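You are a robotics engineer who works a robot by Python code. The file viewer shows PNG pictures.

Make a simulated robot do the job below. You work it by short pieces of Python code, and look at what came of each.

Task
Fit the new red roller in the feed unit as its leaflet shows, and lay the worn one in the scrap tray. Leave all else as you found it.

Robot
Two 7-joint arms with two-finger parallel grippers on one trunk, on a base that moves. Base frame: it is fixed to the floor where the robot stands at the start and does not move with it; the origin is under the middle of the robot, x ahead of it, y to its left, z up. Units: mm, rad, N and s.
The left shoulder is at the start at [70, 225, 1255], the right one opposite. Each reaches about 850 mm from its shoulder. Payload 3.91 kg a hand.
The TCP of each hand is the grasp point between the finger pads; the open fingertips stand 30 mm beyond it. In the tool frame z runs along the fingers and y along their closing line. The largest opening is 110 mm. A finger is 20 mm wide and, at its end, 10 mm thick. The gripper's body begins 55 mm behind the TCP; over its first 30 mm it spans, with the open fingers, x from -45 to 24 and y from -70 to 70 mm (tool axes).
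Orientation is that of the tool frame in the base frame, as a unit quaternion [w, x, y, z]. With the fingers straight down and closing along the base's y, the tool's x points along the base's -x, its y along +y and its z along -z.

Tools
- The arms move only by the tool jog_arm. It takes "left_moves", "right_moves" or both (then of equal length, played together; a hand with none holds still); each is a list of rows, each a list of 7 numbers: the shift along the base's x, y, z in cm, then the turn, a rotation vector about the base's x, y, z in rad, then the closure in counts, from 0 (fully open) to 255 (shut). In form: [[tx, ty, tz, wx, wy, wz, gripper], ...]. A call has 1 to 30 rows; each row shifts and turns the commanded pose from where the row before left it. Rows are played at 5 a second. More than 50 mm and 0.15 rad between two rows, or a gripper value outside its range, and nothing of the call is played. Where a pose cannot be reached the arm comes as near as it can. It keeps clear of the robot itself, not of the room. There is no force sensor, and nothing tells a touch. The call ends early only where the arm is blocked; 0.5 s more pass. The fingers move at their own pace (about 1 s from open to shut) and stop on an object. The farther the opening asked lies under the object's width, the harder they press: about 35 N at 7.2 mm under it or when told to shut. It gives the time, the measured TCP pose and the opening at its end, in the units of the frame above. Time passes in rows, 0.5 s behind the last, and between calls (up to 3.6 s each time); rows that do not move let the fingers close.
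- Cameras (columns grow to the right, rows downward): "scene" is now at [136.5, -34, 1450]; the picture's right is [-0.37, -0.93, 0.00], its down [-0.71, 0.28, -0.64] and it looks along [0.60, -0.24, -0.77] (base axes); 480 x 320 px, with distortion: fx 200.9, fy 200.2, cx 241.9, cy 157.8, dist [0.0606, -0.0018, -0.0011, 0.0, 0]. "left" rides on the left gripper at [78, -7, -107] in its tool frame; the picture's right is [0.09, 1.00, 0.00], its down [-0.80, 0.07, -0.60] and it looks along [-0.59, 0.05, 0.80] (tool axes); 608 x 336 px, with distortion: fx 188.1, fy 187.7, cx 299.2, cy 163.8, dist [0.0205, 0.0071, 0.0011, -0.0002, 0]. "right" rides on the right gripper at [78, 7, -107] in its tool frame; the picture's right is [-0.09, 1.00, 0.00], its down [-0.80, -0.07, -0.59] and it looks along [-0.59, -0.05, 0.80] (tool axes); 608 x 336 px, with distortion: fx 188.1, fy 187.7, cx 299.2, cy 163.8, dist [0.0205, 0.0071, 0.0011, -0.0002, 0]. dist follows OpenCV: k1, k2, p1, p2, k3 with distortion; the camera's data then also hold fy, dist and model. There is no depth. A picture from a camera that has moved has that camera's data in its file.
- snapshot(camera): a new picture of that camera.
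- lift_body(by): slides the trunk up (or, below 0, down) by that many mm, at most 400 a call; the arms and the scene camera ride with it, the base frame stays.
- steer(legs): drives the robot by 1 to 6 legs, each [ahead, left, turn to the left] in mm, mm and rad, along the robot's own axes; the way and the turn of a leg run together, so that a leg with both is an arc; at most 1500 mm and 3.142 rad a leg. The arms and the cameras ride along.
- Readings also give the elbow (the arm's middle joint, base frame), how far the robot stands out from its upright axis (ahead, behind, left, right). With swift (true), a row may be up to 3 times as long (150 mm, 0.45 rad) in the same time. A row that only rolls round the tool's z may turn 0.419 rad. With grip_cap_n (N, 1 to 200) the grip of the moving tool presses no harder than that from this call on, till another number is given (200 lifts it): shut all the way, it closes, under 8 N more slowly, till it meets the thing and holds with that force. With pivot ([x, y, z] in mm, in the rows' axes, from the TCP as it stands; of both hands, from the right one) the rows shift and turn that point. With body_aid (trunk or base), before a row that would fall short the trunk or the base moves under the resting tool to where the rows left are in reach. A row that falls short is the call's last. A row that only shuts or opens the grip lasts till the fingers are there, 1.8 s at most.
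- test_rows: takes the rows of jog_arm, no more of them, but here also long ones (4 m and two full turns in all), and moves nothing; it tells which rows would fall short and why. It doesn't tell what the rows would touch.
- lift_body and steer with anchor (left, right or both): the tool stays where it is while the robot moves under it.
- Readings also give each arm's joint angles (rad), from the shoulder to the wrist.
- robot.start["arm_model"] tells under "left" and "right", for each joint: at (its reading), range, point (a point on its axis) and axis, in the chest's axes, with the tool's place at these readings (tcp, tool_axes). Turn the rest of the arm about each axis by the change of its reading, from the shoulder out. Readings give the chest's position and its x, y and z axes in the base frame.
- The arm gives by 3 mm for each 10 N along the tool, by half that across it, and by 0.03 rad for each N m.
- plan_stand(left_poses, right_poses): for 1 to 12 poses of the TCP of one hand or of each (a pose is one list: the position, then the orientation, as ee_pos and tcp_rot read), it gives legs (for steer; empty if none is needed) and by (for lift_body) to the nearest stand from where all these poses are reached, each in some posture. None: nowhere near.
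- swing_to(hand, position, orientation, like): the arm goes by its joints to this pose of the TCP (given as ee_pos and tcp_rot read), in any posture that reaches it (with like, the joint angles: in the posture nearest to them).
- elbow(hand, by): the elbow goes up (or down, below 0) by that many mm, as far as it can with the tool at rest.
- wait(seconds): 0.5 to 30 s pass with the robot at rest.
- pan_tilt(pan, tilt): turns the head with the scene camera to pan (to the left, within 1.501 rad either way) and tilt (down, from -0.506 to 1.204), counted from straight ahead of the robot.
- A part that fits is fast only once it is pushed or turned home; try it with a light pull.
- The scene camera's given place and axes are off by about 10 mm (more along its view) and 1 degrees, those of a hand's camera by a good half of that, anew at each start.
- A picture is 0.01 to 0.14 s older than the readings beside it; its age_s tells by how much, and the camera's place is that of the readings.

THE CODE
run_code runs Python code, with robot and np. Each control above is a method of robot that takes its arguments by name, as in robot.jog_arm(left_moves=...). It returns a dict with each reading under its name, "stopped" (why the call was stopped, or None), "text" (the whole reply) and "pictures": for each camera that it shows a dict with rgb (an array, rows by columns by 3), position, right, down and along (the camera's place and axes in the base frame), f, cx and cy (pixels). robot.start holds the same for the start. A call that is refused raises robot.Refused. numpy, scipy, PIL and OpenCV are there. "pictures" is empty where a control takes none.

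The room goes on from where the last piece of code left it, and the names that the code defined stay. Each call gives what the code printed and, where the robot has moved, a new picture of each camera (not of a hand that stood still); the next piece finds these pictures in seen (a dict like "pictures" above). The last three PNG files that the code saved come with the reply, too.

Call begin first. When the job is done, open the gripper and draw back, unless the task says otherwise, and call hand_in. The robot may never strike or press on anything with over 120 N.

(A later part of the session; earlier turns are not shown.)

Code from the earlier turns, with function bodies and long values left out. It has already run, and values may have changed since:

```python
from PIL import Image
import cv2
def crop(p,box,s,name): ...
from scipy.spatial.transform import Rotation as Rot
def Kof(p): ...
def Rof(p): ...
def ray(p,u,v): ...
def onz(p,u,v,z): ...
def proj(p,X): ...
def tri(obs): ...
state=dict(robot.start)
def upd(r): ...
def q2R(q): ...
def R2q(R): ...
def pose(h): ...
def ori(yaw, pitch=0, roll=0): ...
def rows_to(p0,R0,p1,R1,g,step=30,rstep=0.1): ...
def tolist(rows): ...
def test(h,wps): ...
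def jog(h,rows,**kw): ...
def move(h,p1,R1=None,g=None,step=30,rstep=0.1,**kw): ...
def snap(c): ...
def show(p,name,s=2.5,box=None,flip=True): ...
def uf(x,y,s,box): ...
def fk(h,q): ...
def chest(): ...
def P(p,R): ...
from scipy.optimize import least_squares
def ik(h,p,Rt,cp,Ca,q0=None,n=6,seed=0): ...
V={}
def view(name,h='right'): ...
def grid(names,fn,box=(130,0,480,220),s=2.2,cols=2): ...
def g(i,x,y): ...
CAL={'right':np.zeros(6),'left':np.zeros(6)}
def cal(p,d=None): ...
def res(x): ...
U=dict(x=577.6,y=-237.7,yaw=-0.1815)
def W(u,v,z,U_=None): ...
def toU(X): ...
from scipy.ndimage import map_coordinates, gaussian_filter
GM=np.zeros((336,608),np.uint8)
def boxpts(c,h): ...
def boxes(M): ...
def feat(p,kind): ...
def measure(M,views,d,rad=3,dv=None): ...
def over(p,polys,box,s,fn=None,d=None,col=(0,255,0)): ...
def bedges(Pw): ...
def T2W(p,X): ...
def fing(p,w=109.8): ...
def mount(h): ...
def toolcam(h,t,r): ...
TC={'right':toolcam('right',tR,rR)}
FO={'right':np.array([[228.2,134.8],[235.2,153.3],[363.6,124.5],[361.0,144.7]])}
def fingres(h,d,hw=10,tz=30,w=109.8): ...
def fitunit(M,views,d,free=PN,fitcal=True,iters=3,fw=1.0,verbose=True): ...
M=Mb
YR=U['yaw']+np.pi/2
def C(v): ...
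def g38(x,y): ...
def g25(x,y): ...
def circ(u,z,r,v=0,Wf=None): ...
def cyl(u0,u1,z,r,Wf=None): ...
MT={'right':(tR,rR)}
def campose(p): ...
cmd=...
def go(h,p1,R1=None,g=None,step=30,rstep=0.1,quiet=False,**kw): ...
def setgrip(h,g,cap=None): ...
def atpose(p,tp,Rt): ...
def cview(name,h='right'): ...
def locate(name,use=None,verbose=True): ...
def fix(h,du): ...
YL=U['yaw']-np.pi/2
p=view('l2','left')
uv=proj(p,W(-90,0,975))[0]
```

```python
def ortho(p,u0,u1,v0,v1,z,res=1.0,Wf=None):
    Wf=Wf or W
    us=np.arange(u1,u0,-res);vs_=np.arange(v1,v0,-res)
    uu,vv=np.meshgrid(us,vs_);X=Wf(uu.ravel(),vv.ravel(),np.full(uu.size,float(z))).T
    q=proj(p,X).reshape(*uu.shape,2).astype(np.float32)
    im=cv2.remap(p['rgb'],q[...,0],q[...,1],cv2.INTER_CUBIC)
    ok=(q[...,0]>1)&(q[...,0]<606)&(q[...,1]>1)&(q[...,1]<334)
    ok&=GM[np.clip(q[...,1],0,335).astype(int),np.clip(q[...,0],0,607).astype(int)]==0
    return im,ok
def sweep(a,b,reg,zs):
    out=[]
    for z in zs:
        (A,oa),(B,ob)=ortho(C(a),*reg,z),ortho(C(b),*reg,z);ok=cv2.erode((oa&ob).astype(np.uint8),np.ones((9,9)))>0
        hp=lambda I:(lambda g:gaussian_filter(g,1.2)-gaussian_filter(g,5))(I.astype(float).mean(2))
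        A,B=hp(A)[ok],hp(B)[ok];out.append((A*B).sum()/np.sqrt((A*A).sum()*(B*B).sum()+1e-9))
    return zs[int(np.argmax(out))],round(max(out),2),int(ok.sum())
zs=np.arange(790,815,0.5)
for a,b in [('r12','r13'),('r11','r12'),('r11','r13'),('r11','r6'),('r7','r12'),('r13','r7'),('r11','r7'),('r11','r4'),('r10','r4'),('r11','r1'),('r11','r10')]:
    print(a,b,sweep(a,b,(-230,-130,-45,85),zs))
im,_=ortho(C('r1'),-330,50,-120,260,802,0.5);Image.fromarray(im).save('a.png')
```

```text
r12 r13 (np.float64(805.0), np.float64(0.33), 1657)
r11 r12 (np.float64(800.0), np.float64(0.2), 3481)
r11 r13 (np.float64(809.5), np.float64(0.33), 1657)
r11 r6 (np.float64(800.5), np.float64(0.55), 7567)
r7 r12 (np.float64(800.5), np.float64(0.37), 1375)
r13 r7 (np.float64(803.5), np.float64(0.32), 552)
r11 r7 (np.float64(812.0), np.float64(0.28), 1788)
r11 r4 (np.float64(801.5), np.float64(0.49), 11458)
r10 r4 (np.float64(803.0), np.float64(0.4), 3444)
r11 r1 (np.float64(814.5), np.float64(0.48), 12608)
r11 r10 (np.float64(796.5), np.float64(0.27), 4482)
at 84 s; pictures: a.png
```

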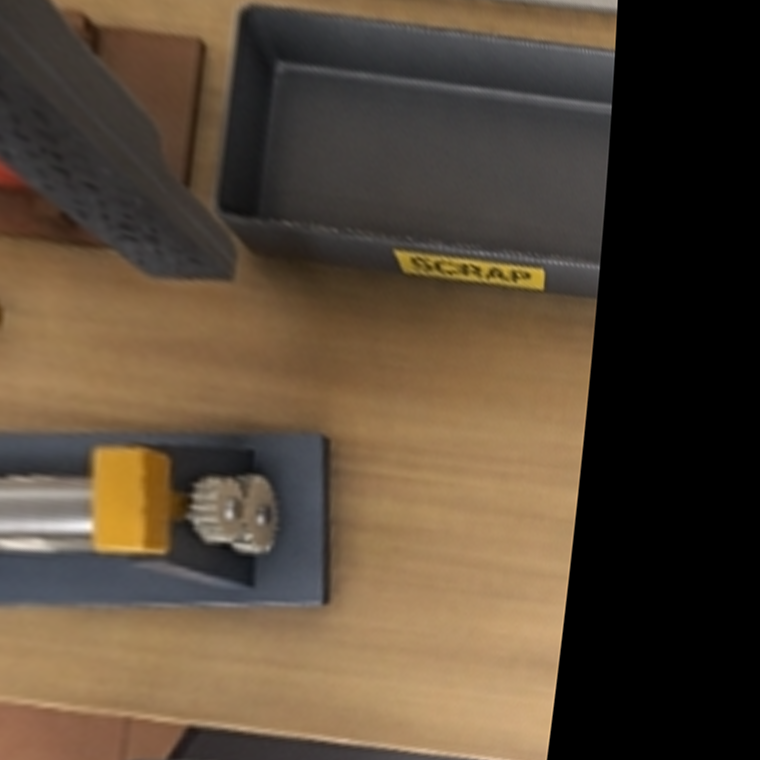

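```python
def onu(p,x,y,u):
    o,d=ray(p,x,y);a,b=toU(o),toU(o+d);t=(u-a[0])/(b[0]-a[0]);return a+t*(b-a)
def onv(p,x,y,v):
    o,d=ray(p,x,y);a,b=toU(o),toU(o+d);t=(v-a[1])/(b[1]-a[1]);return a+t*(b-a)
for x,y in[(360,100),(360,152)]: print(onu(C('r11'),260+x/9-.5,110+y/9-.5,-113.5))
go('left',W(140,-10,1050),ori(YL,0.3))
go('right',W(-235,0,1000),ori(YR))
go('right',W(-235,0,880),ori(YR))
p=cview('d1');over(p,[W(-235,0,801)],(220,40,380,200),5,'a.png')
print(state['right_joint angles'])
```

```text
[-113.5     -0.792  801.798]
[-113.5     -0.483  811.076]
left U [ 137.9   -9.9 1052.3] err [-2.1  0.1  2.3] rot [-0.001  0.009 -0.002] w 110.1
right U [-234.3   -1.2  999. ] err [ 0.7 -1.2 -1. ] rot [-0.004 -0.001  0.   ] w 34.9
right U [-233.4   -0.3  878.5] err [ 1.6 -0.3 -1.5] rot [-0.002 -0.001  0.   ] w 34.9
[1.965, 1.047, -2.264, 2.035, -1.175, 0.016, 0.883]
at 89 s; pictures: scene, right, left, a.png
```

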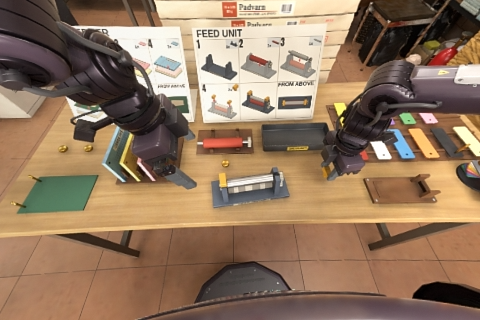

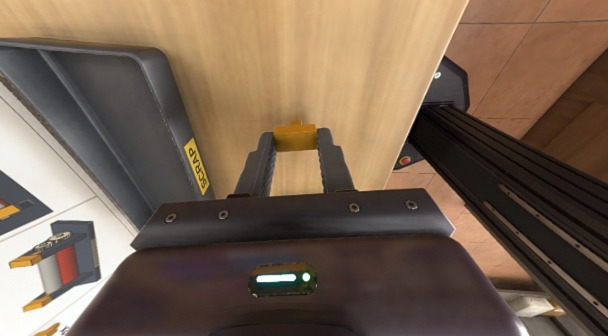

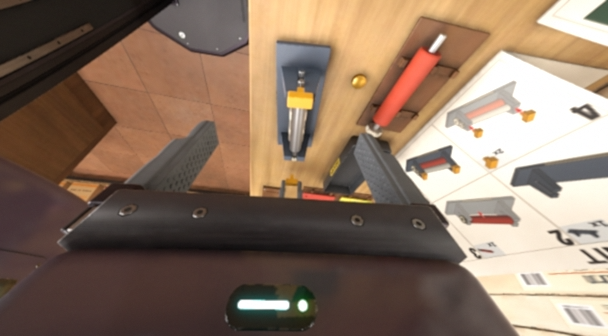

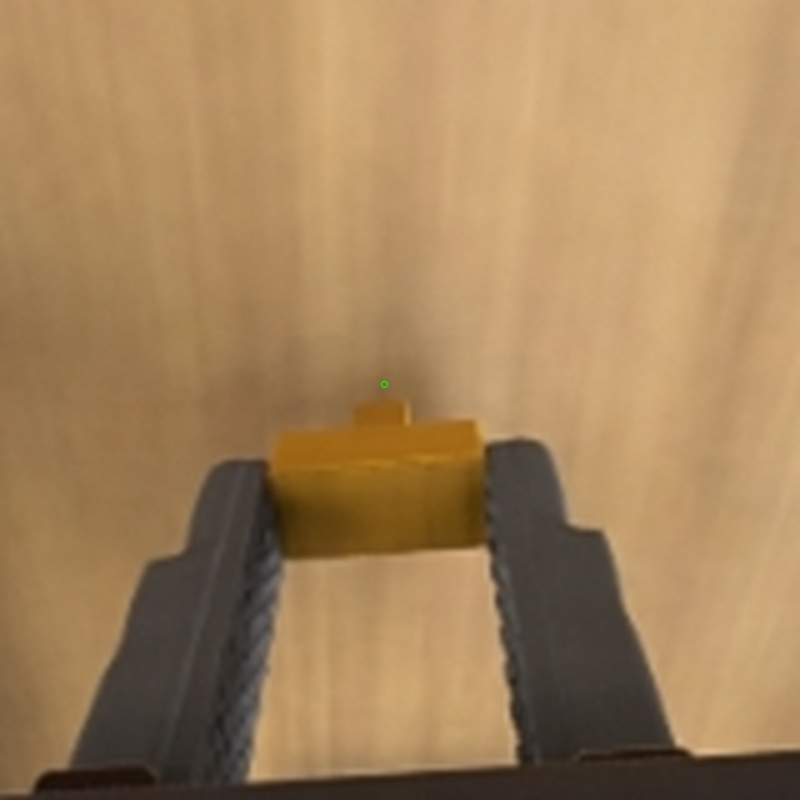

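```python
go('right',W(-235,0,862),ori(YR),step=6)
for z in (858,856,854.5):
    go('right',W(-235,0,z),ori(YR),step=1.5);p=cview('d2');print('cam',toU(campose(V['d2_raw'])[0]))
setgrip('right',150)
cview('d3')
grid(['d1','d2','d3'],'a.png',box=(255,100,335,170),s=6,cols=3)
```

```text
right U [-234.7    1.2  861.6] err [ 0.3  1.2 -0.4] rot [-0.002 -0.001  0.   ] w 34.9
right U [-234.1   -0.1  857. ] err [ 0.9 -0.1 -1. ] rot [-0.002 -0.001  0.   ] w 34.9
cam [-234.131    1.001  857.607]
right U [-235.4    0.2  857. ] err [-0.4  0.2  1. ] rot [-0.002 -0.001  0.   ] w 34.9
cam [-234.308   -1.029  857.089]
right U [-234.4    0.2  854.7] err [0.6 0.2 0.2] rot [-0.002 -0.001  0.   ] w 34.9
cam [-234.177    1.286  855.803]
right width 45.1 U [-235.2    0.9  854. ] cmd [-235.     0.   854.5]
at 93 s; pictures: scene, right, a.png
```

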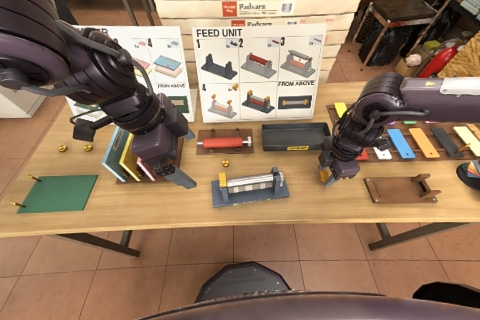

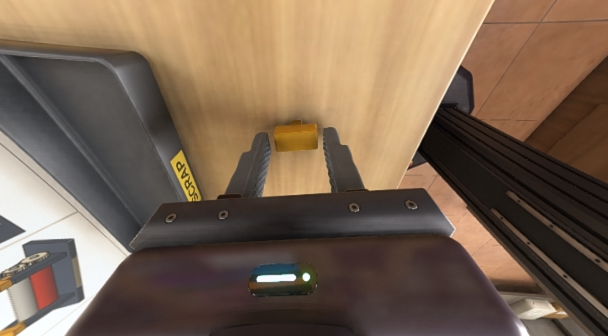

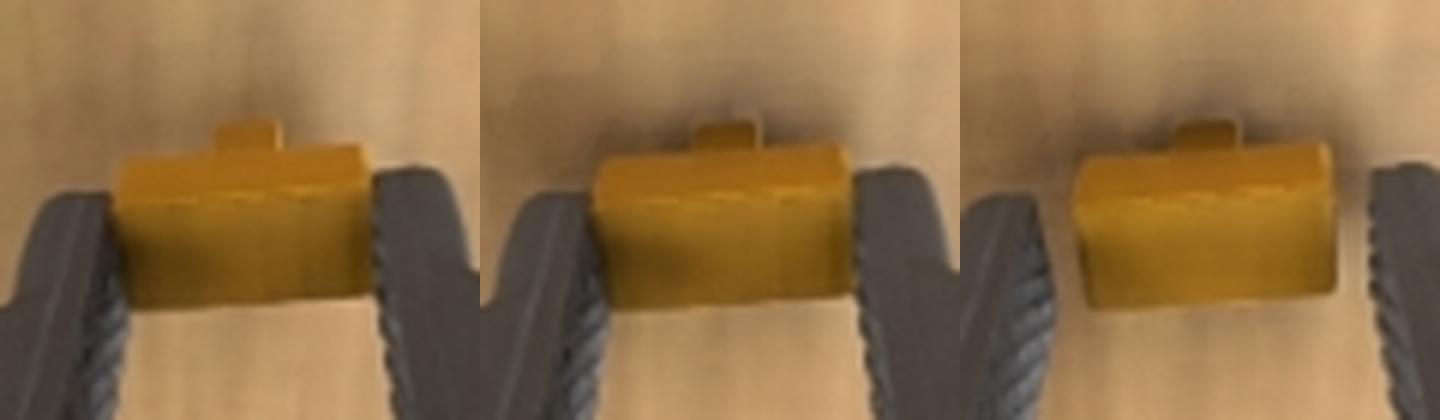

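```python
setgrip('right',110)
go('right',W(-235,0,880),ori(YR),step=8)
go('right',W(-260,0,980),ori(YR))
cview('d4')
ACTIVE=['plate','cL']
_boxes=boxes
def boxes(M): return {k:v for k,v in _boxes(M).items() if k in ACTIVE}
for n,p,R_ in [('l3',W(75,0,975),ori(YL)),('l4',W(0,0,955),ori(YL)),('l9',W(-60,0,955),ori(YL)),('l10',W(40,0,985),ori(YL,-0.3)),('l5',W(55,0,990),ori(YL,0,0.45)),('l6',W(55,0,990),ori(YL,0,-0.45)),('l7',W(30,0,985),ori(-0.7)),('l8',W(50,0,985),ori(-2.5))]:
    go('left',p,R_);view(n,'left')
go('left',W(60,0,1000),ori(YL))
grid(['l3','l4','l9','l10','l5','l6','l7','l8'],'a.png',box=(150,0,450,200),s=1.7,cols=3)
crop(V['l4'],(180,105,390,200),7.5,'b.png')
```

```text
right width 62.7 U [-235.6    0.9  854.3] cmd [-235.     0.   854.5]
right U [-235.2    0.6  880.3] err [-0.2  0.6  0.3] rot [-0.002 -0.001 -0.001] w 62.7
right U [-260.4    1.1  980. ] err [-0.4  1.1  0. ] rot [-0.    -0.003 -0.001] w 62.7
left U [ 72.8   1.7 976.1] err [-2.2  1.7  1.1] rot [-0.003  0.    -0.001] w 110.1
left U [ -0.9   1.  955.6] err [-0.9  1.   0.6] rot [-0.003  0.    -0.001] w 110.1
left U [-59.7   1.3 954.8] err [ 0.3  1.3 -0.2] rot [-0.003  0.    -0.001] w 110.1
left U [ 41.9  -0.8 985.3] err [ 1.9 -0.8  0.3] rot [-0.004  0.007 -0.001] w 110.1
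left U [ 54.7   0.3 991.8] err [-0.3  0.3  1.8] rot [-0.     0.005  0.001] w 110.1
left U [ 54.7   0.7 991.6] err [-0.3  0.7  1.6] rot [-0.004  0.003 -0.002] w 110.1
left U [ 28.7  -0.4 985.1] err [-1.3 -0.4  0.1] rot [-0.002  0.001 -0.002] w 110.1
left U [ 50.7   0.6 986.1] err [0.7 0.6 1.1] rot [ 0.003  0.003 -0.003] w 110.1
left U [  60.6   -0.4 1001.4] err [ 0.6 -0.4  1.4] rot [-0.005  0.003 -0.004] w 110.1
at 116 s; pictures: scene, right, left, a.png, b.png
```

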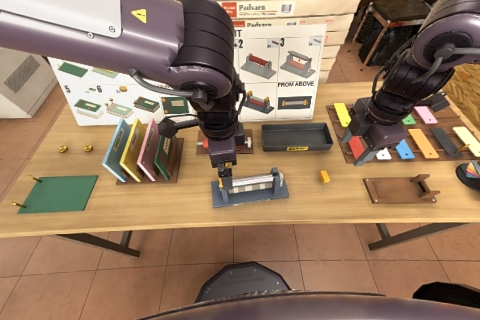

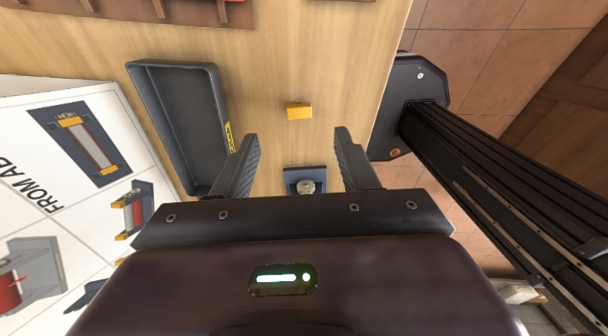

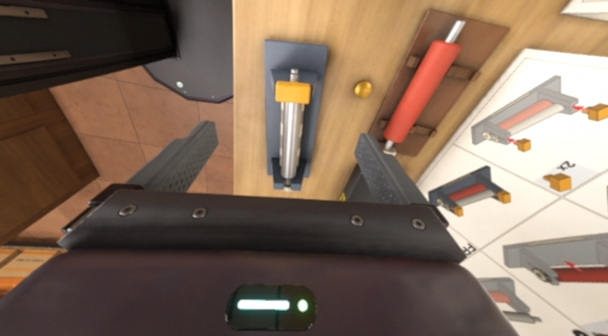

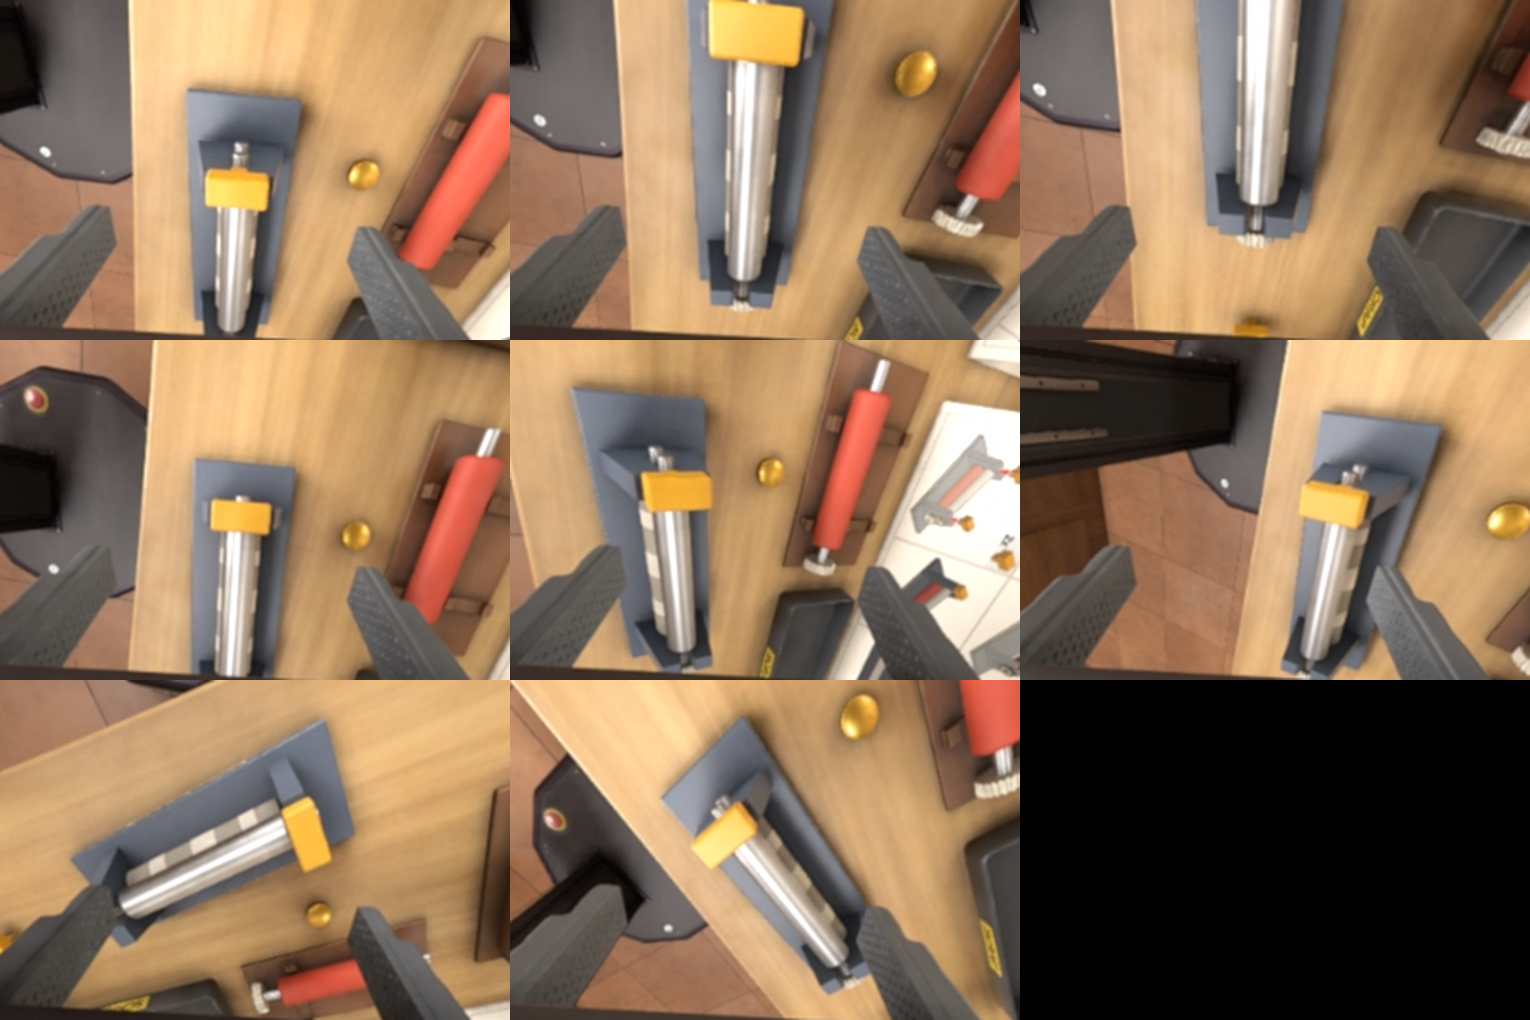

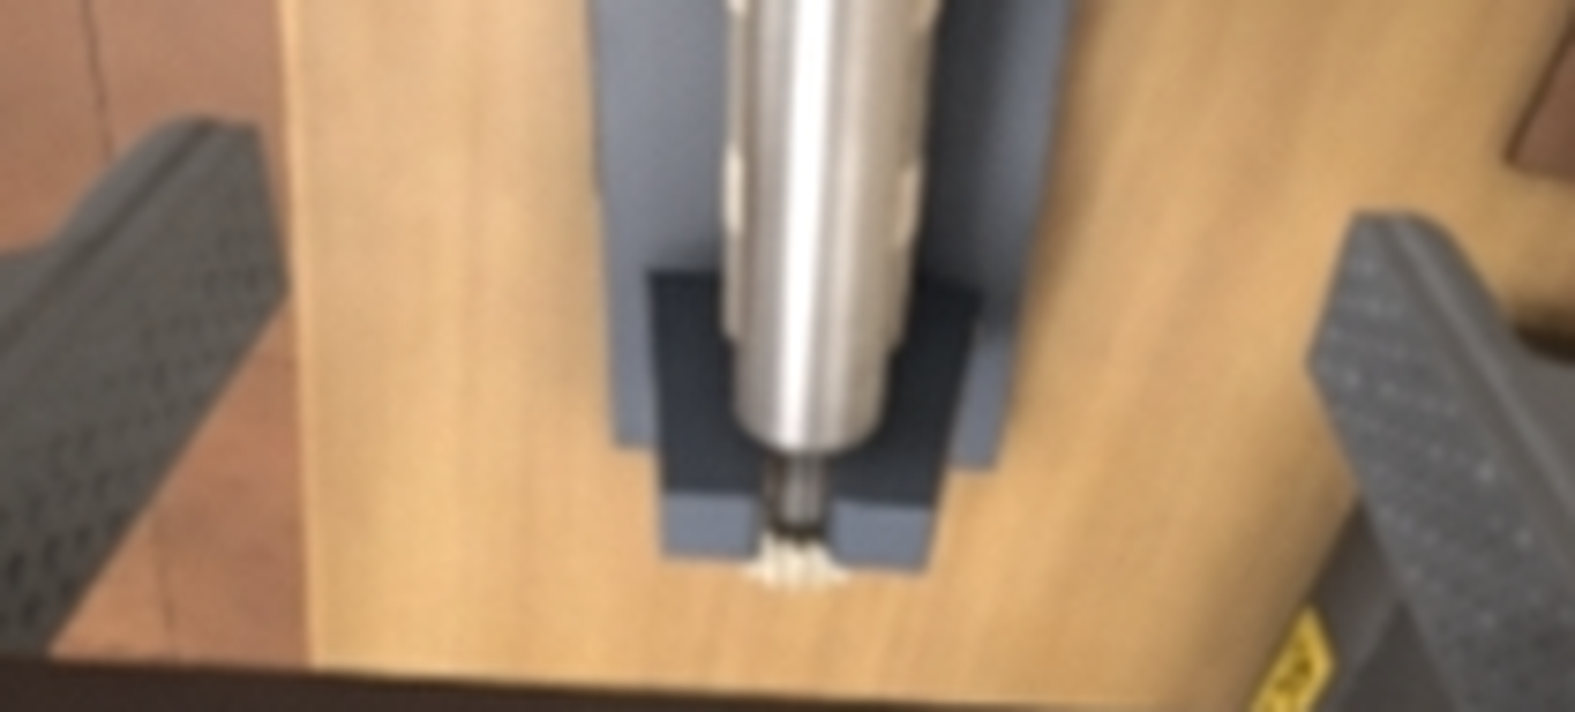

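```python
FO['left']=np.array([[260,120],[290,285],[1354,213],[1305,362]])/7.5+[179.5,104.5]
tL,rL=mount('left');MT['left']=(tL,rL);TC['left']=toolcam('left',tL,rL);print(tL)
GMs={'right':GM.copy(),'left':np.zeros_like(GM)}
cv2.fillPoly(GMs['left'],[np.array([(0,336),(55,240),(100,182),(125,180),(170,140),(200,117),(218,117),(223,145),(192,189),(376,196),(350,155),(357,129),(372,129),(402,160),(425,198),(447,202),(470,260),(608,336)])],1)
_measure=measure
def measure(M,views,d,rad=3,dv=None):
    global GM
    GM=GMs[V[views[0]]['hand']];return _measure(M,views,d,rad,dv)
# first guess from fingers + plate corners
def g17(x,y): return (150+(x%510)/1.7-.5,(y%340)/1.7-.5)
ob=[('l3',W(114,-42,811),g17(188,93)),('l3',W(114,42,811),g17(301,103)),('l7',W(114,-42,811),g17(326,722)),('l7',W(114,42,811),g17(355,834)),('l7',W(-114,-42,811),g17(72,861)),('l8',W(114,-42,811),g17(663,799)),('l8',W(114,42,811),g17(745,718)),('l5',W(114,-42,811),g17(572,391)),('l6',W(114,42,811),g17(1441,426))]
f=lambda d:np.r_[d/[6,6,6,10,10,10],fingres('left',d,9.5),np.concatenate([proj(cal(V[v],d),X)[0]-q for v,X,q in ob])]
s=least_squares(f,np.zeros(6));print(s.x,s.fun)
lv=['l1','l3','l4','l9','l10','l5','l6','l7','l8']
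ML,dL,_=fitunit(M,lv,s.x,free=['x','y','yaw','pz','cz','pW','pL','cl','cw'])
CAL['left']=dL
E=sum([bedges(b) for b in boxes(M).values()],[])
ims=[over(V[v],E,(200,0,400,200),3.8) for v in('l3','l4','l7','l5')]
Image.fromarray(np.vstack([np.hstack(ims[:2]),np.hstack(ims[2:])])).save('a.png')
```

```text
[  78.332   -7.158 -107.202]
[ 8.839  4.997  8.016 17.913  2.258  4.01 ] [ 1.473  0.833  1.336  1.791  0.226  0.401  0.843  0.532  0.985  0.776 -1.024 -0.556 -0.632  0.152 -0.233 -0.553  0.845  0.268 -0.273 -1.025  0.358  0.839
 -0.022 -1.245 -0.945  1.754 -1.381  0.892  0.399 -1.577  1.075 -0.175]
655 rms 0.31682247693047605 cal [ 8.881  1.557  8.511 -5.473  2.708  1.65 ] [-0.625 -0.214]
{'x': 576.998, 'y': -239.375, 'yaw': -0.18, 'pL': 227.18, 'pW': 83.781, 'pz': 813.36, 'pt': 7.08, 'cu': 74.877, 'cw': 18.388, 'cl': 36.992, 'cz': 899.903, 'ch': 10.034}
sd [0.305 0.31  0.003 0.983 0.75  0.308 0.537 0.221 0.134 0.326 0.471 0.532 2.159 1.765 2.02 ]
dv sd [0.221 0.491 0.392 1.441 0.808 0.348]
fing [-0.047  0.415  0.286  0.324 -0.613 -0.349 -0.39  -0.045]
at 116 s; pictures: a.png
```

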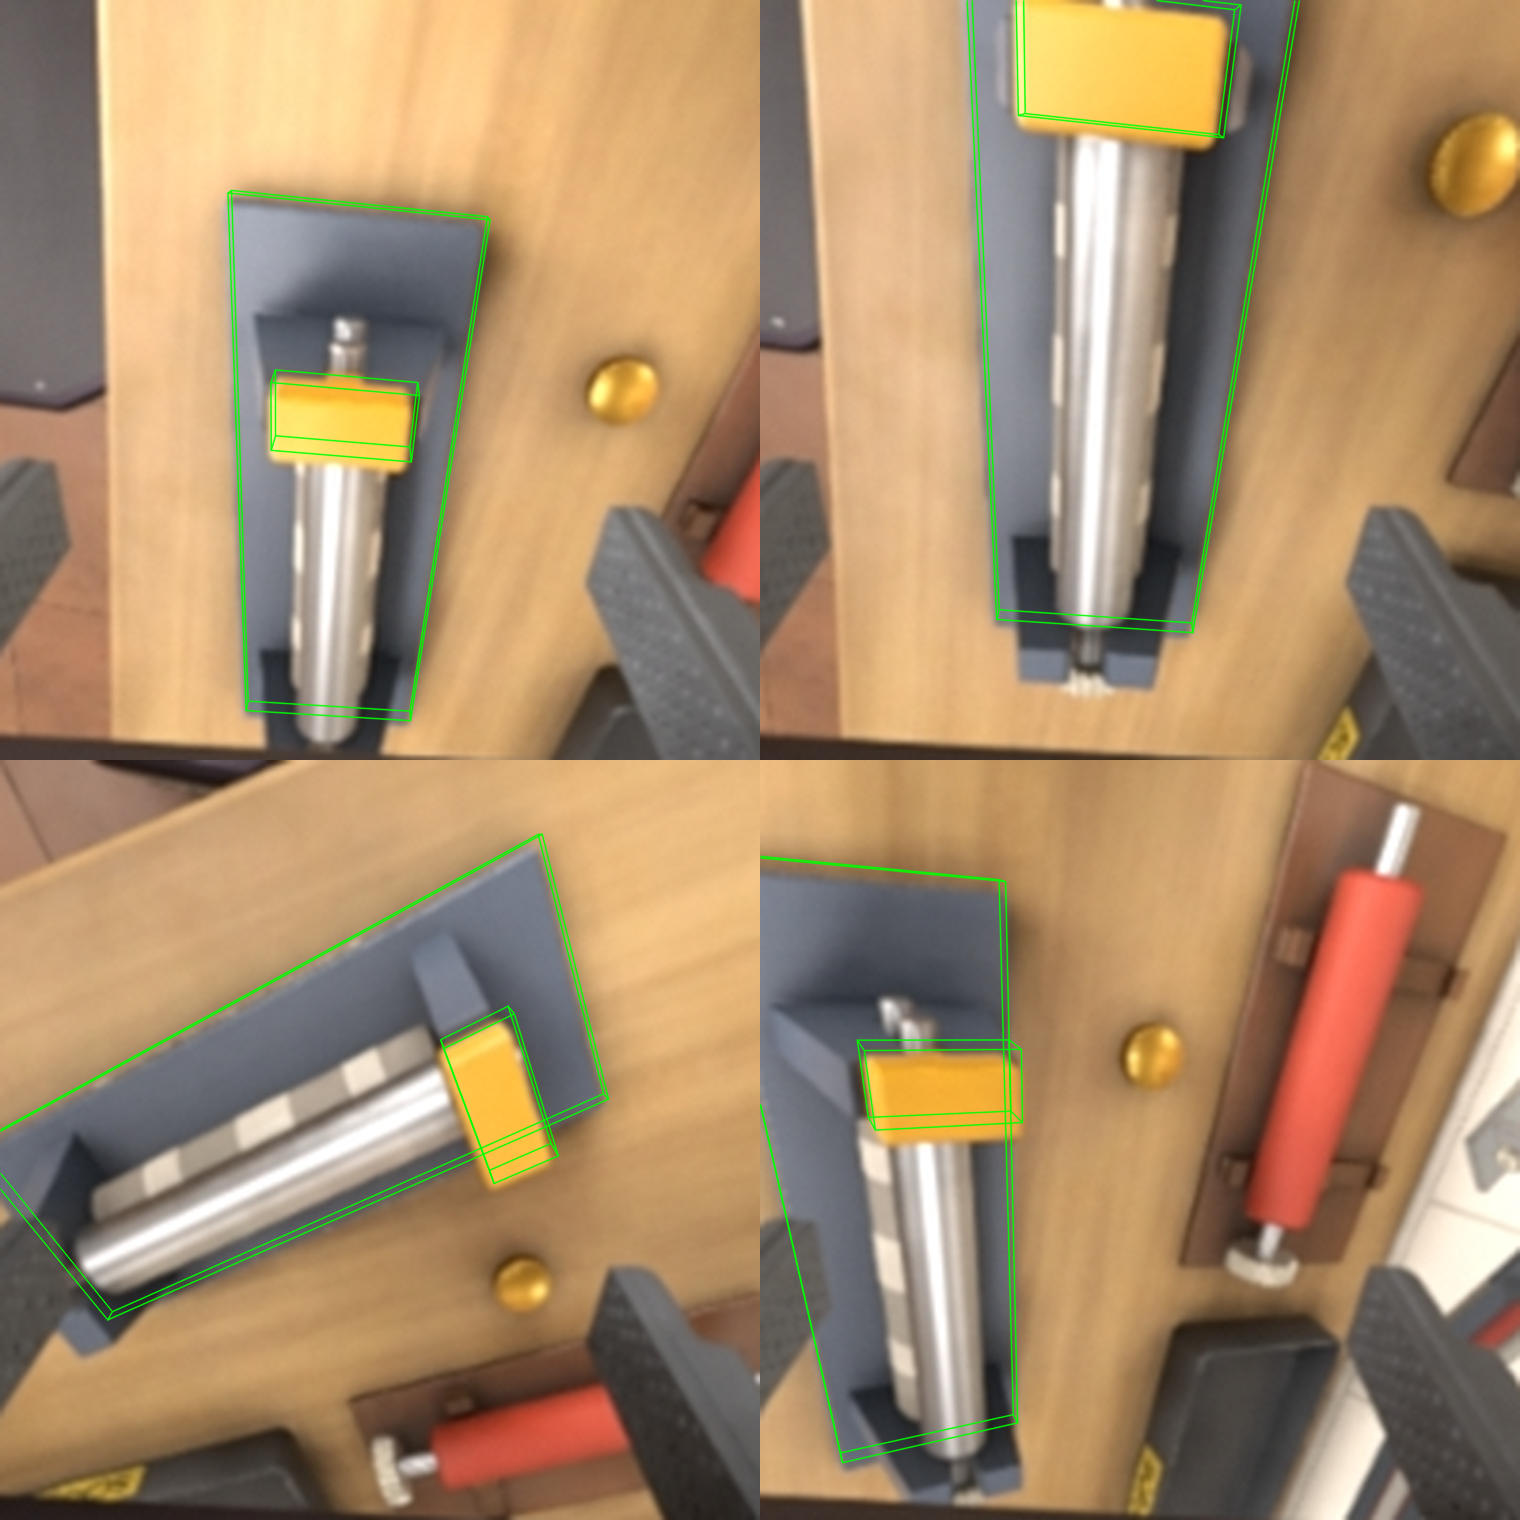

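```python
MH={'right':M,'left':ML}
def locate(name,use=None,verbose=True):
    p=V[name];h=p['hand'];x=np.zeros(6);Mh=MH[h];B=boxes(Mh);use=use or ACTIVE
    def mk(x): return atpose(p,p['tcp']+x[:3],Rot.from_rotvec(x[3:]/1000)*p['Rt'])
    for it in range(3):
        V['_']=mk(x);ms=[m for m in measure(Mh,['_'],CAL[h],rad=4 if it==0 else 2) if m[1] in use]
        X=np.array([B[m[1]][m[2]]*(1-m[4])+B[m[1]][m[3]]*m[4] for m in ms]);q=np.array([m[5] for m in ms]);n=np.array([m[6] for m in ms])
        def f(x):
            r=((proj(cal(mk(x)),X)-q)*n).sum(1)/0.6
            return np.r_[x/np.array([2,2,1,2,2,3]),np.sign(r)*np.sqrt(np.log1p(r*r))]
        s=least_squares(f,x);x=s.x
    V[name+'_fit']=mk(x)
    du=toU(p['tcp']+x[:3])-toU(p['tcp'])
    if verbose: print(name,'vision says TCP at U',toU(p['tcp']+x[:3]).round(2),'delta',du.round(2),'rot',x[3:].round(1),len(ms),'rms %.2f'%(s.fun[6:].std()*.6))
    return du
go('left',W(120,-10,1060),ori(YL))
go('left',W(290,-60,1060),ori(YL+0.3))
go('right',W(-75,0,975),ori(YR));cview('e0');locate('e0')
go('right',W(75,0,965),ori(YR))
go('right',W(75,0,932),ori(YR),step=12);cview('e1');du=locate('e1')
fix('right',du*[1,1,0.5])
go('right',W(75,0,918),ori(YR),step=6);cview('e2');du=locate('e2')
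E=sum([bedges(b) for b in boxes(M).values()],[])
over(V['e2_fit'],fing(V['e2_fit'],state['right_grip_width'])+E,(220,60,380,200),7,'a.png')
```

```text
left U [ 121.1  -10.3 1060.4] err [ 1.1 -0.3  0.4] rot [-0.003  0.003 -0.007] w 110.1
left U [ 291.4  -59.9 1060.6] err [1.4 0.1 0.6] rot [ 0.003  0.    -0.007] w 110.1
right U [-73.7  -2.7 975.4] err [ 1.3 -2.7  0.4] rot [-0.003  0.    -0.001] w 62.7
e0 vision says TCP at U [-72.91  -1.57 975.41] delta [ 2.09 -1.57  0.41] rot [ 0.6  0.1 -0.9] 54 rms 0.12
right U [ 78.3  -1.2 965.6] err [ 3.3 -1.2  0.6] rot [-0.003 -0.003 -0.001] w 62.7
right U [ 75.7   0.6 932.2] err [0.7 0.6 0.2] rot [-0.002 -0.001 -0.001] w 62.7
e1 vision says TCP at U [ 75.48   0.95 932.08] delta [0.48 0.95 0.08] rot [-0.2 -0.5  0.5] 53 rms 0.32
right U [ 75.   -1.2 917. ] err [ 0.  -1.2 -1. ] rot [-0.002 -0.001 -0.001] w 62.7
e2 vision says TCP at U [ 75.11  -0.83 918.01] delta [ 0.11 -0.83  0.01] rot [0.1 0.2 0.3] 54 rms 0.34
at 125 s; pictures: scene, right, left, a.png
```

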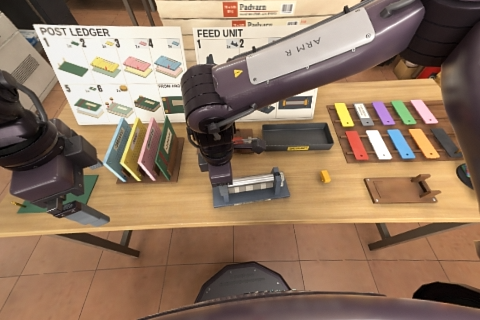

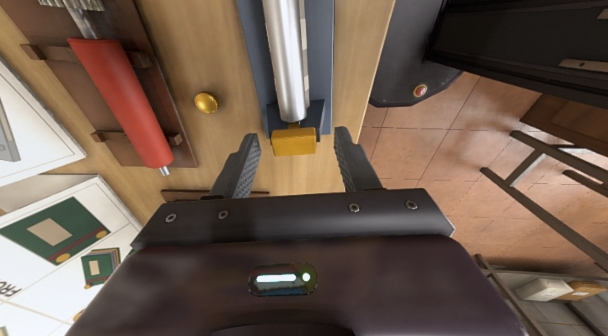

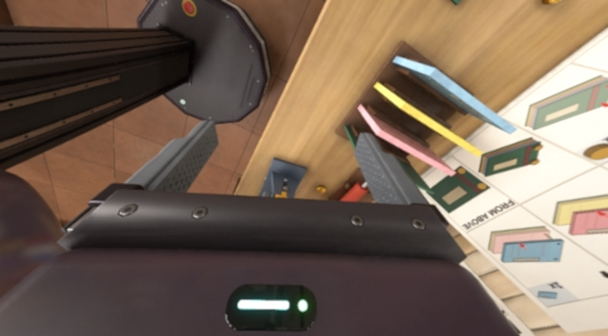

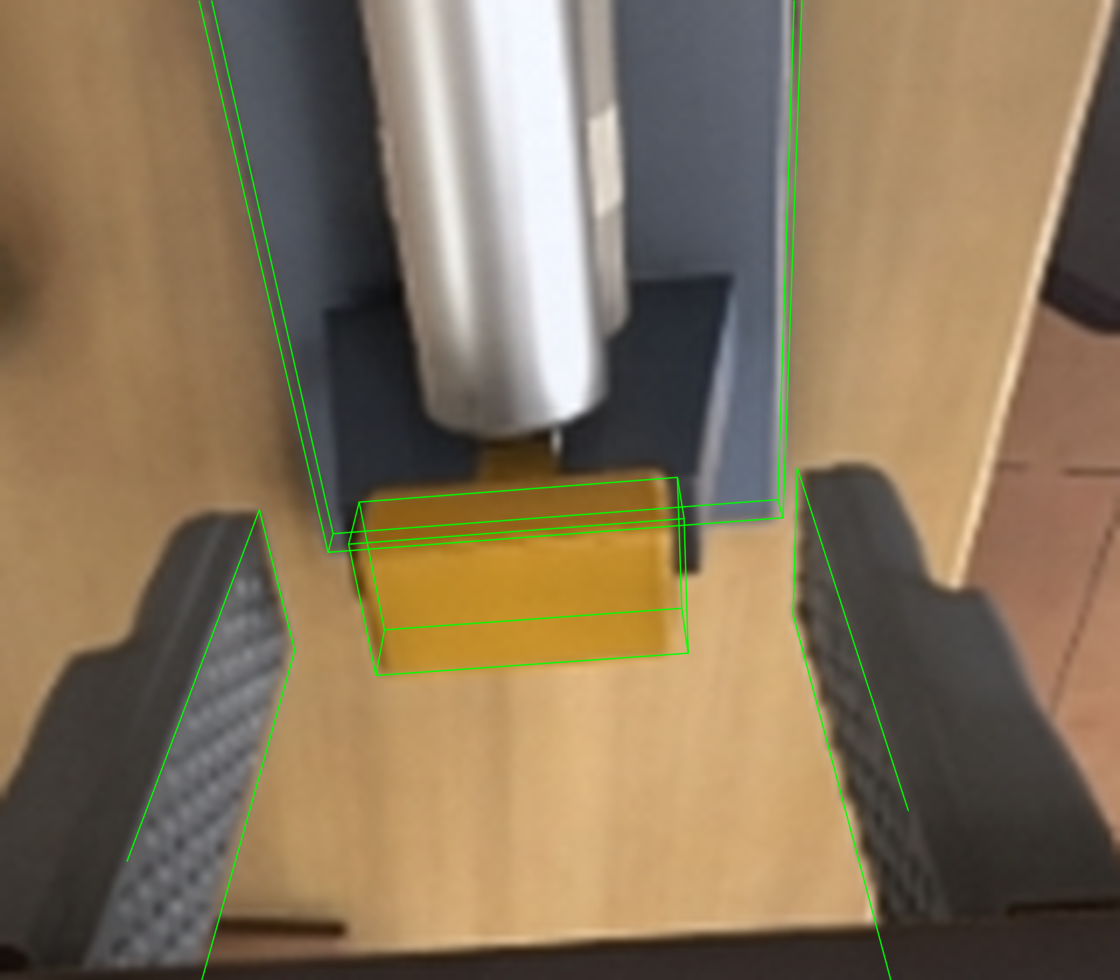

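```python
fix('right',np.array([0,-0.7,0]))
go('right',W(75,0.6,915.8),ori(YR),step=2);cview('e3');du=locate('e3')
setgrip('right',255,cap=200);cview('e4');locate('e4',['plate'])
for i,z in enumerate((920,924,928,932)):
    go('right',W(75,0.6,z),ori(YR),step=1.5);cview('e%d'%(5+i));locate('e%d'%(5+i),['plate'])
grid(['e3','e4','e5','e6','e7','e8'],'a.png',box=(255,100,335,170),s=6.3,cols=3)
```

```text
right U [ 75.    1.1 915.3] err [ 0.   0.5 -0.5] rot [-0.002 -0.001 -0.001] w 62.7
e3 vision says TCP at U [ 74.66   0.88 915.41] delta [-0.34  0.28 -0.39] rot [ 0.2 -0.8  0.6] 59 rms 0.38
right width 34.8 U [ 75.2   0.7 915.7] cmd [ 75.    0.6 915.8]
e4 vision says TCP at U [ 75.05   0.45 916.01] delta [ 0.05 -0.15  0.21] rot [-0.1  0.   0.4] 19 rms 0.17
right U [ 75.2   0.7 915.7] err [ 0.2  0.1 -4.3] rot [-0.001  0.002 -0.001] w 34.8
e5 vision says TCP at U [ 74.47   0.32 917.78] delta [-0.53 -0.28 -2.22] rot [ 0.3  0.1 -0.3] 19 rms 0.14
right U [ 75.9   0.3 924.5] err [ 0.9 -0.3  0.5] rot [-0.003  0.    -0.001] w 34.8
e6 vision says TCP at U [ 81.83   0.75 924.56] delta [6.83 0.15 0.56] rot [ 0.9 -0.2 -0.2] 28 rms 0.30
right U [ 76.3   0.3 927.6] err [ 1.3 -0.3 -0.4] rot [-0.003  0.    -0.001] w 34.8
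e7 vision says TCP at U [ 80.22   0.95 928.09] delta [5.22 0.35 0.09] rot [ 0.7 -0.2  0.1] 29 rms 0.29
right U [ 75.    0.2 930.2] err [-0.  -0.4 -1.8] rot [-0.003  0.    -0.001] w 34.8
e8 vision says TCP at U [ 78.41   0.69 931.81] delta [ 3.41  0.09 -0.19] rot [ 0.5 -0.2  0.1] 29 rms 0.28
at 130 s; pictures: scene, right, a.png
```

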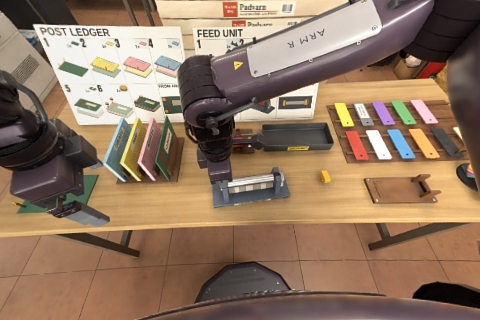

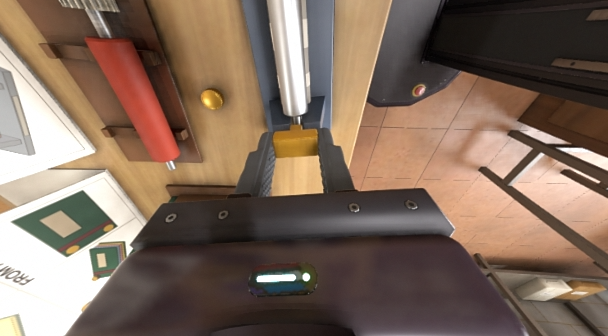

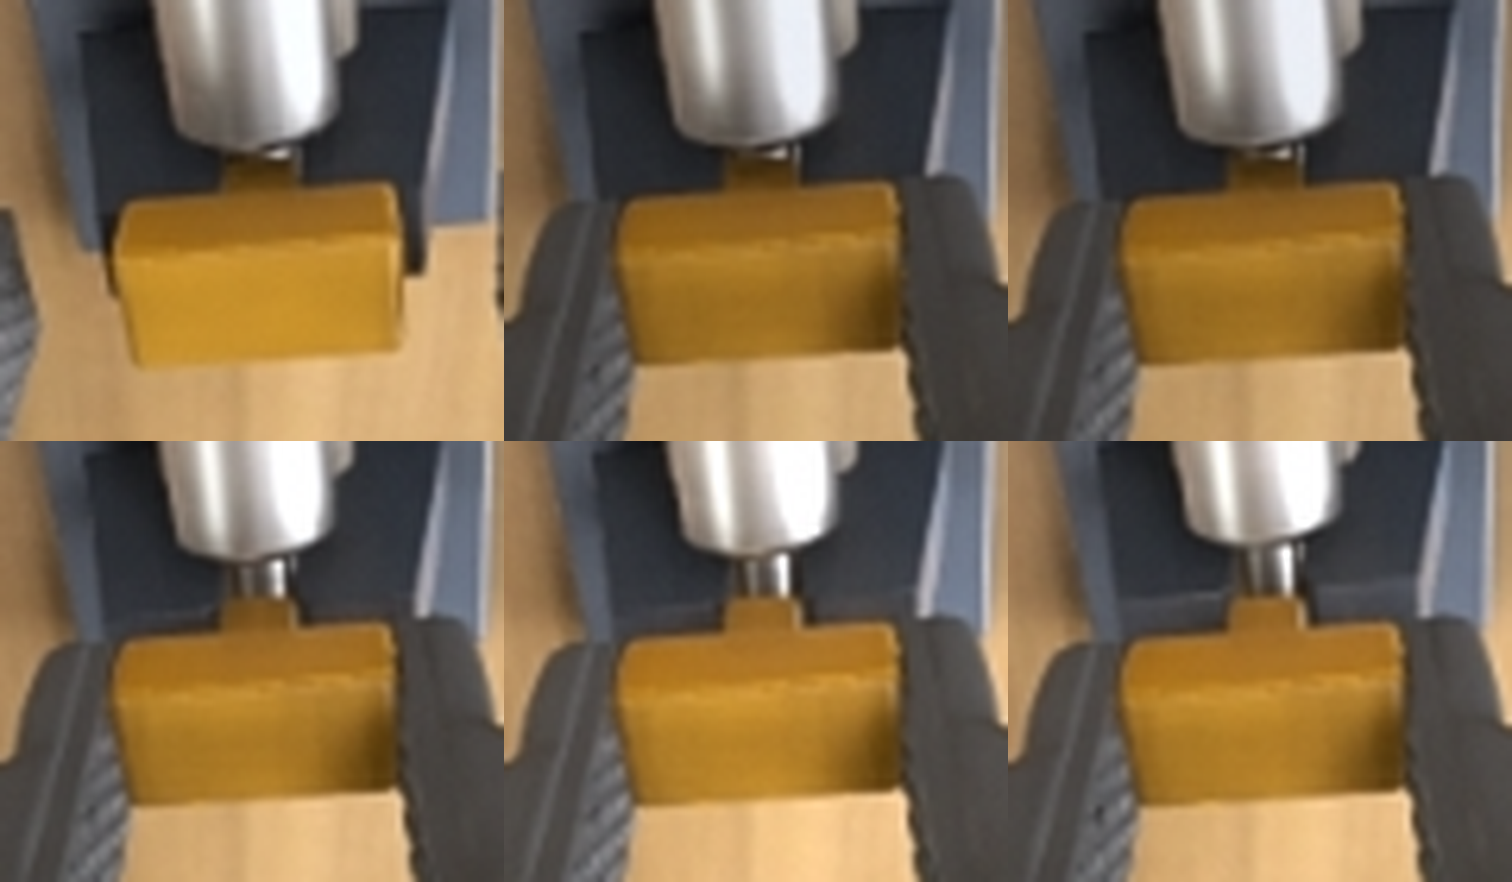

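```python
go('right',W(75,0.6,945),ori(YR),step=2);cview('e9')
go('right',W(75,0.6,985),ori(YR),step=15);cview('e10')
grid(['e4','e8','e9','e10'],'a.png',box=(255,100,335,170),s=6.3,cols=2)
```

```text
right U [ 75.9  -1.7 945.4] err [ 0.9 -2.3  0.4] rot [-0.003  0.    -0.001] w 34.8
right U [ 74.   -0.7 983.9] err [-1.  -1.3 -1.1] rot [-0.004 -0.001 -0.001] w 34.8
at 133 s; pictures: scene, right, a.png
```

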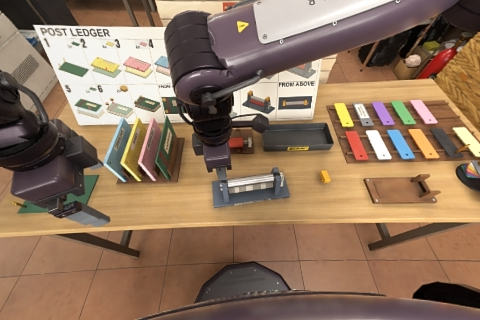

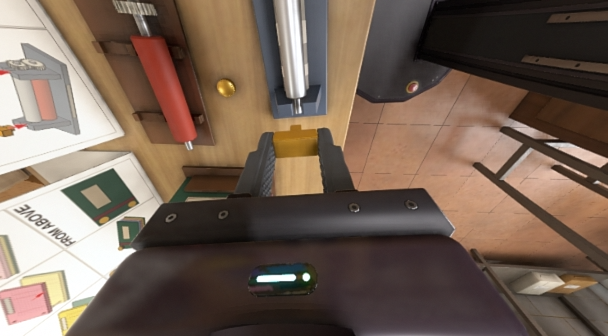

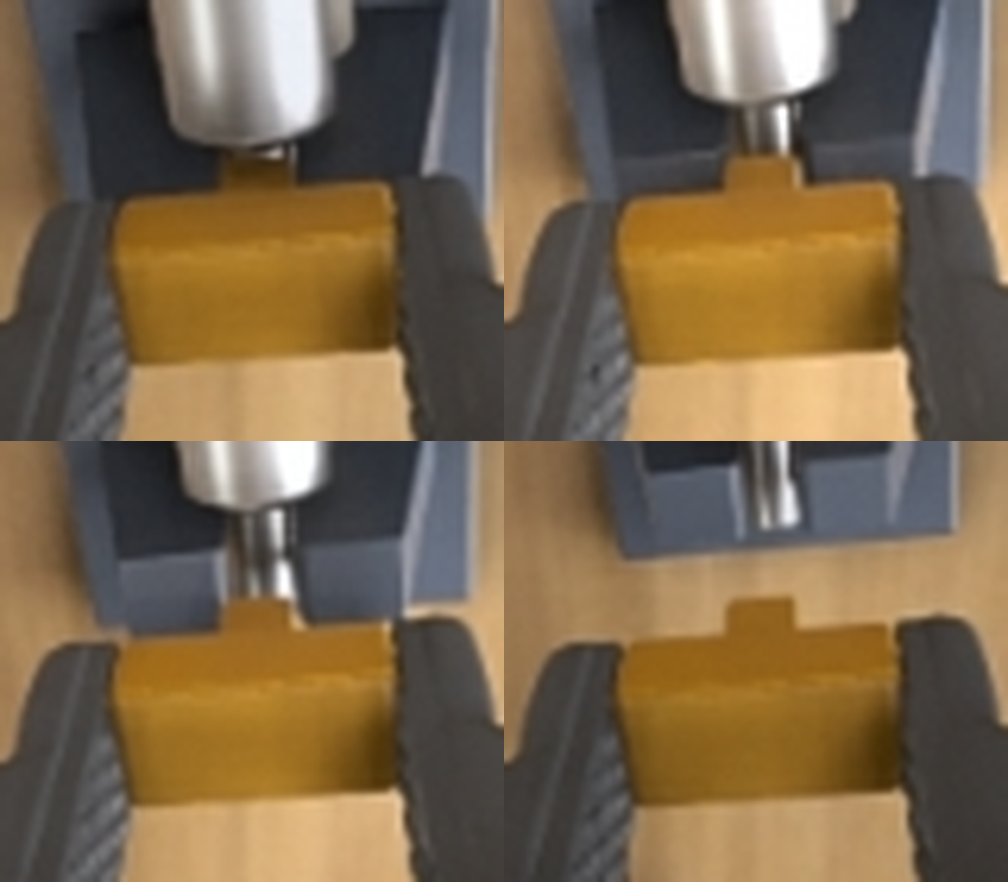

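```python
go('right',W(-175,0,985),ori(YR))
go('right',W(-175,0,870),ori(YR),step=25)
go('right',W(-175,0,854),ori(YR),step=5)
for z in (850,848.3,846.8):
    go('right',W(-175,0,z),ori(YR),step=1.5);p=cview('f2');print('cam',toU(campose(V['f2_raw'])[0]))
setgrip('right',150)
cview('f3')
grid(['e10','f2','f3'],'a.png',box=(255,100,335,170),s=6,cols=3)
```

```text
right U [-175.1    1.3  984.9] err [-0.1  1.3 -0.1] rot [-0.001  0.002 -0.001] w 34.8
right U [-175.6   -0.3  868.6] err [-0.6 -0.3 -1.4] rot [-0.002 -0.001  0.   ] w 34.8
right U [-174.     0.3  854.1] err [1.  0.3 0.1] rot [-0.003  0.     0.   ] w 34.8
right U [-176.3   -0.5  850.8] err [-1.3 -0.5  0.8] rot [-0.003 -0.003  0.   ] w 34.8
cam [-174.28    -0.208  850.098]
right U [-174.8   -1.7  847.8] err [ 0.2 -1.7 -0.5] rot [-0.002 -0.001  0.   ] w 34.8
cam [-174.044   -2.054  847.231]
right U [-176.2    0.5  846.5] err [-1.2  0.5 -0.3] rot [-0.002 -0.001  0.   ] w 34.8
cam [-175.058   -0.203  846.684]
right width 45.9 U [-175.7    0.5  846.6] cmd [-175.     0.   846.8]
at 142 s; pictures: scene, right, a.png
```

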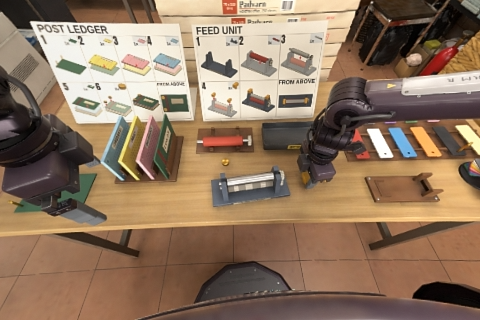

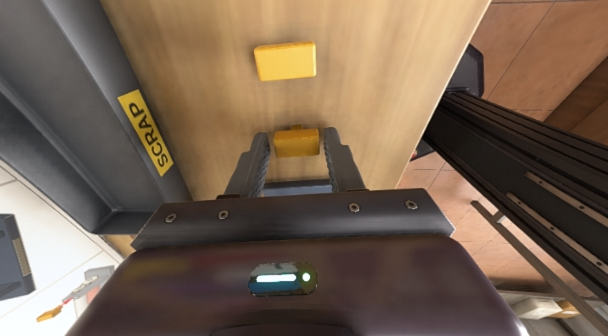

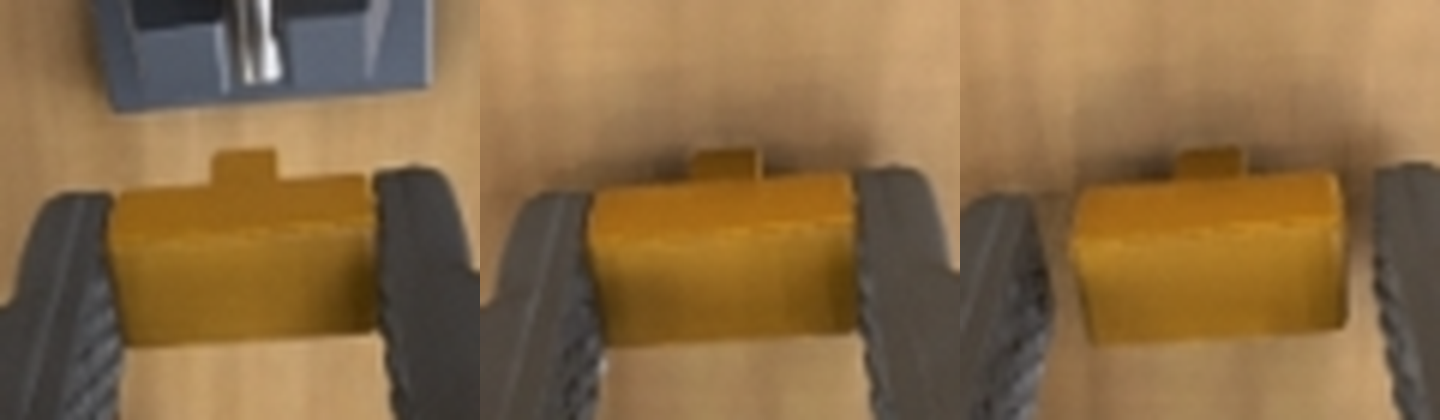

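```python
setgrip('right',110)
go('right',W(-175,0,875),ori(YR),step=8)
go('right',W(-175,0,960),ori(YR));cview('f4')
go('right',W(-290,0,1000),ori(YR))
ACTIVE=['plate']
uL=toU([ML['x'],ML['y'],0]);print('unit centre for left hand',uL)
go('left',W(120,-10,1060),ori(YL),g=125)
go('left',W(-3,0,990),ori(YL))
go('left',W(-3,0,930),ori(YL),step=20);cview('g1','left');du=locate('g1')
def WL(u,v,z): return W(u,v,z,ML)
EL=bedges(boxes(ML)['plate'])+cyl(-64,64,864,12,WL)+cyl(-64,64,837,15,WL)
over(V['g1_fit'],fing(V['g1_fit'],state['left_grip_width'])+EL,(200,0,400,200),6,'a.png')
```

```text
right width 62.6 U [-176.5    0.2  846.1] cmd [-175.     0.   846.8]
right U [-176.4    0.6  874.5] err [-1.4  0.6 -0.5] rot [-0.003  0.     0.   ] w 62.6
right U [-175.4   -2.4  958.2] err [-0.4 -2.4 -1.8] rot [-0.    -0.003 -0.001] w 62.6
right U [-290.1   -1.   999.5] err [-0.1 -1.  -0.5] rot [-0.    -0.003  0.   ] w 62.6
unit centre for left hand [-1.739 -0.188  0.   ]
left U [ 121.1   -9.2 1059.1] err [ 1.1  0.8 -0.9] rot [ 0.001  0.006 -0.004] w 56.4
left U [ -3.4   0.3 989.5] err [-0.4  0.3 -0.5] rot [ 0.002  0.004 -0.004] w 56.4
left U [ -5.3  -0.1 931.1] err [-2.3 -0.1  1.1] rot [ 0.     0.003 -0.004] w 56.4
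g1 vision says TCP at U [ -3.91  -1.43 930.59] delta [-0.91 -1.43  0.59] rot [-0.4  0.3 -1.8] 30 rms 0.18
at 152 s; pictures: scene, right, left, a.png
```

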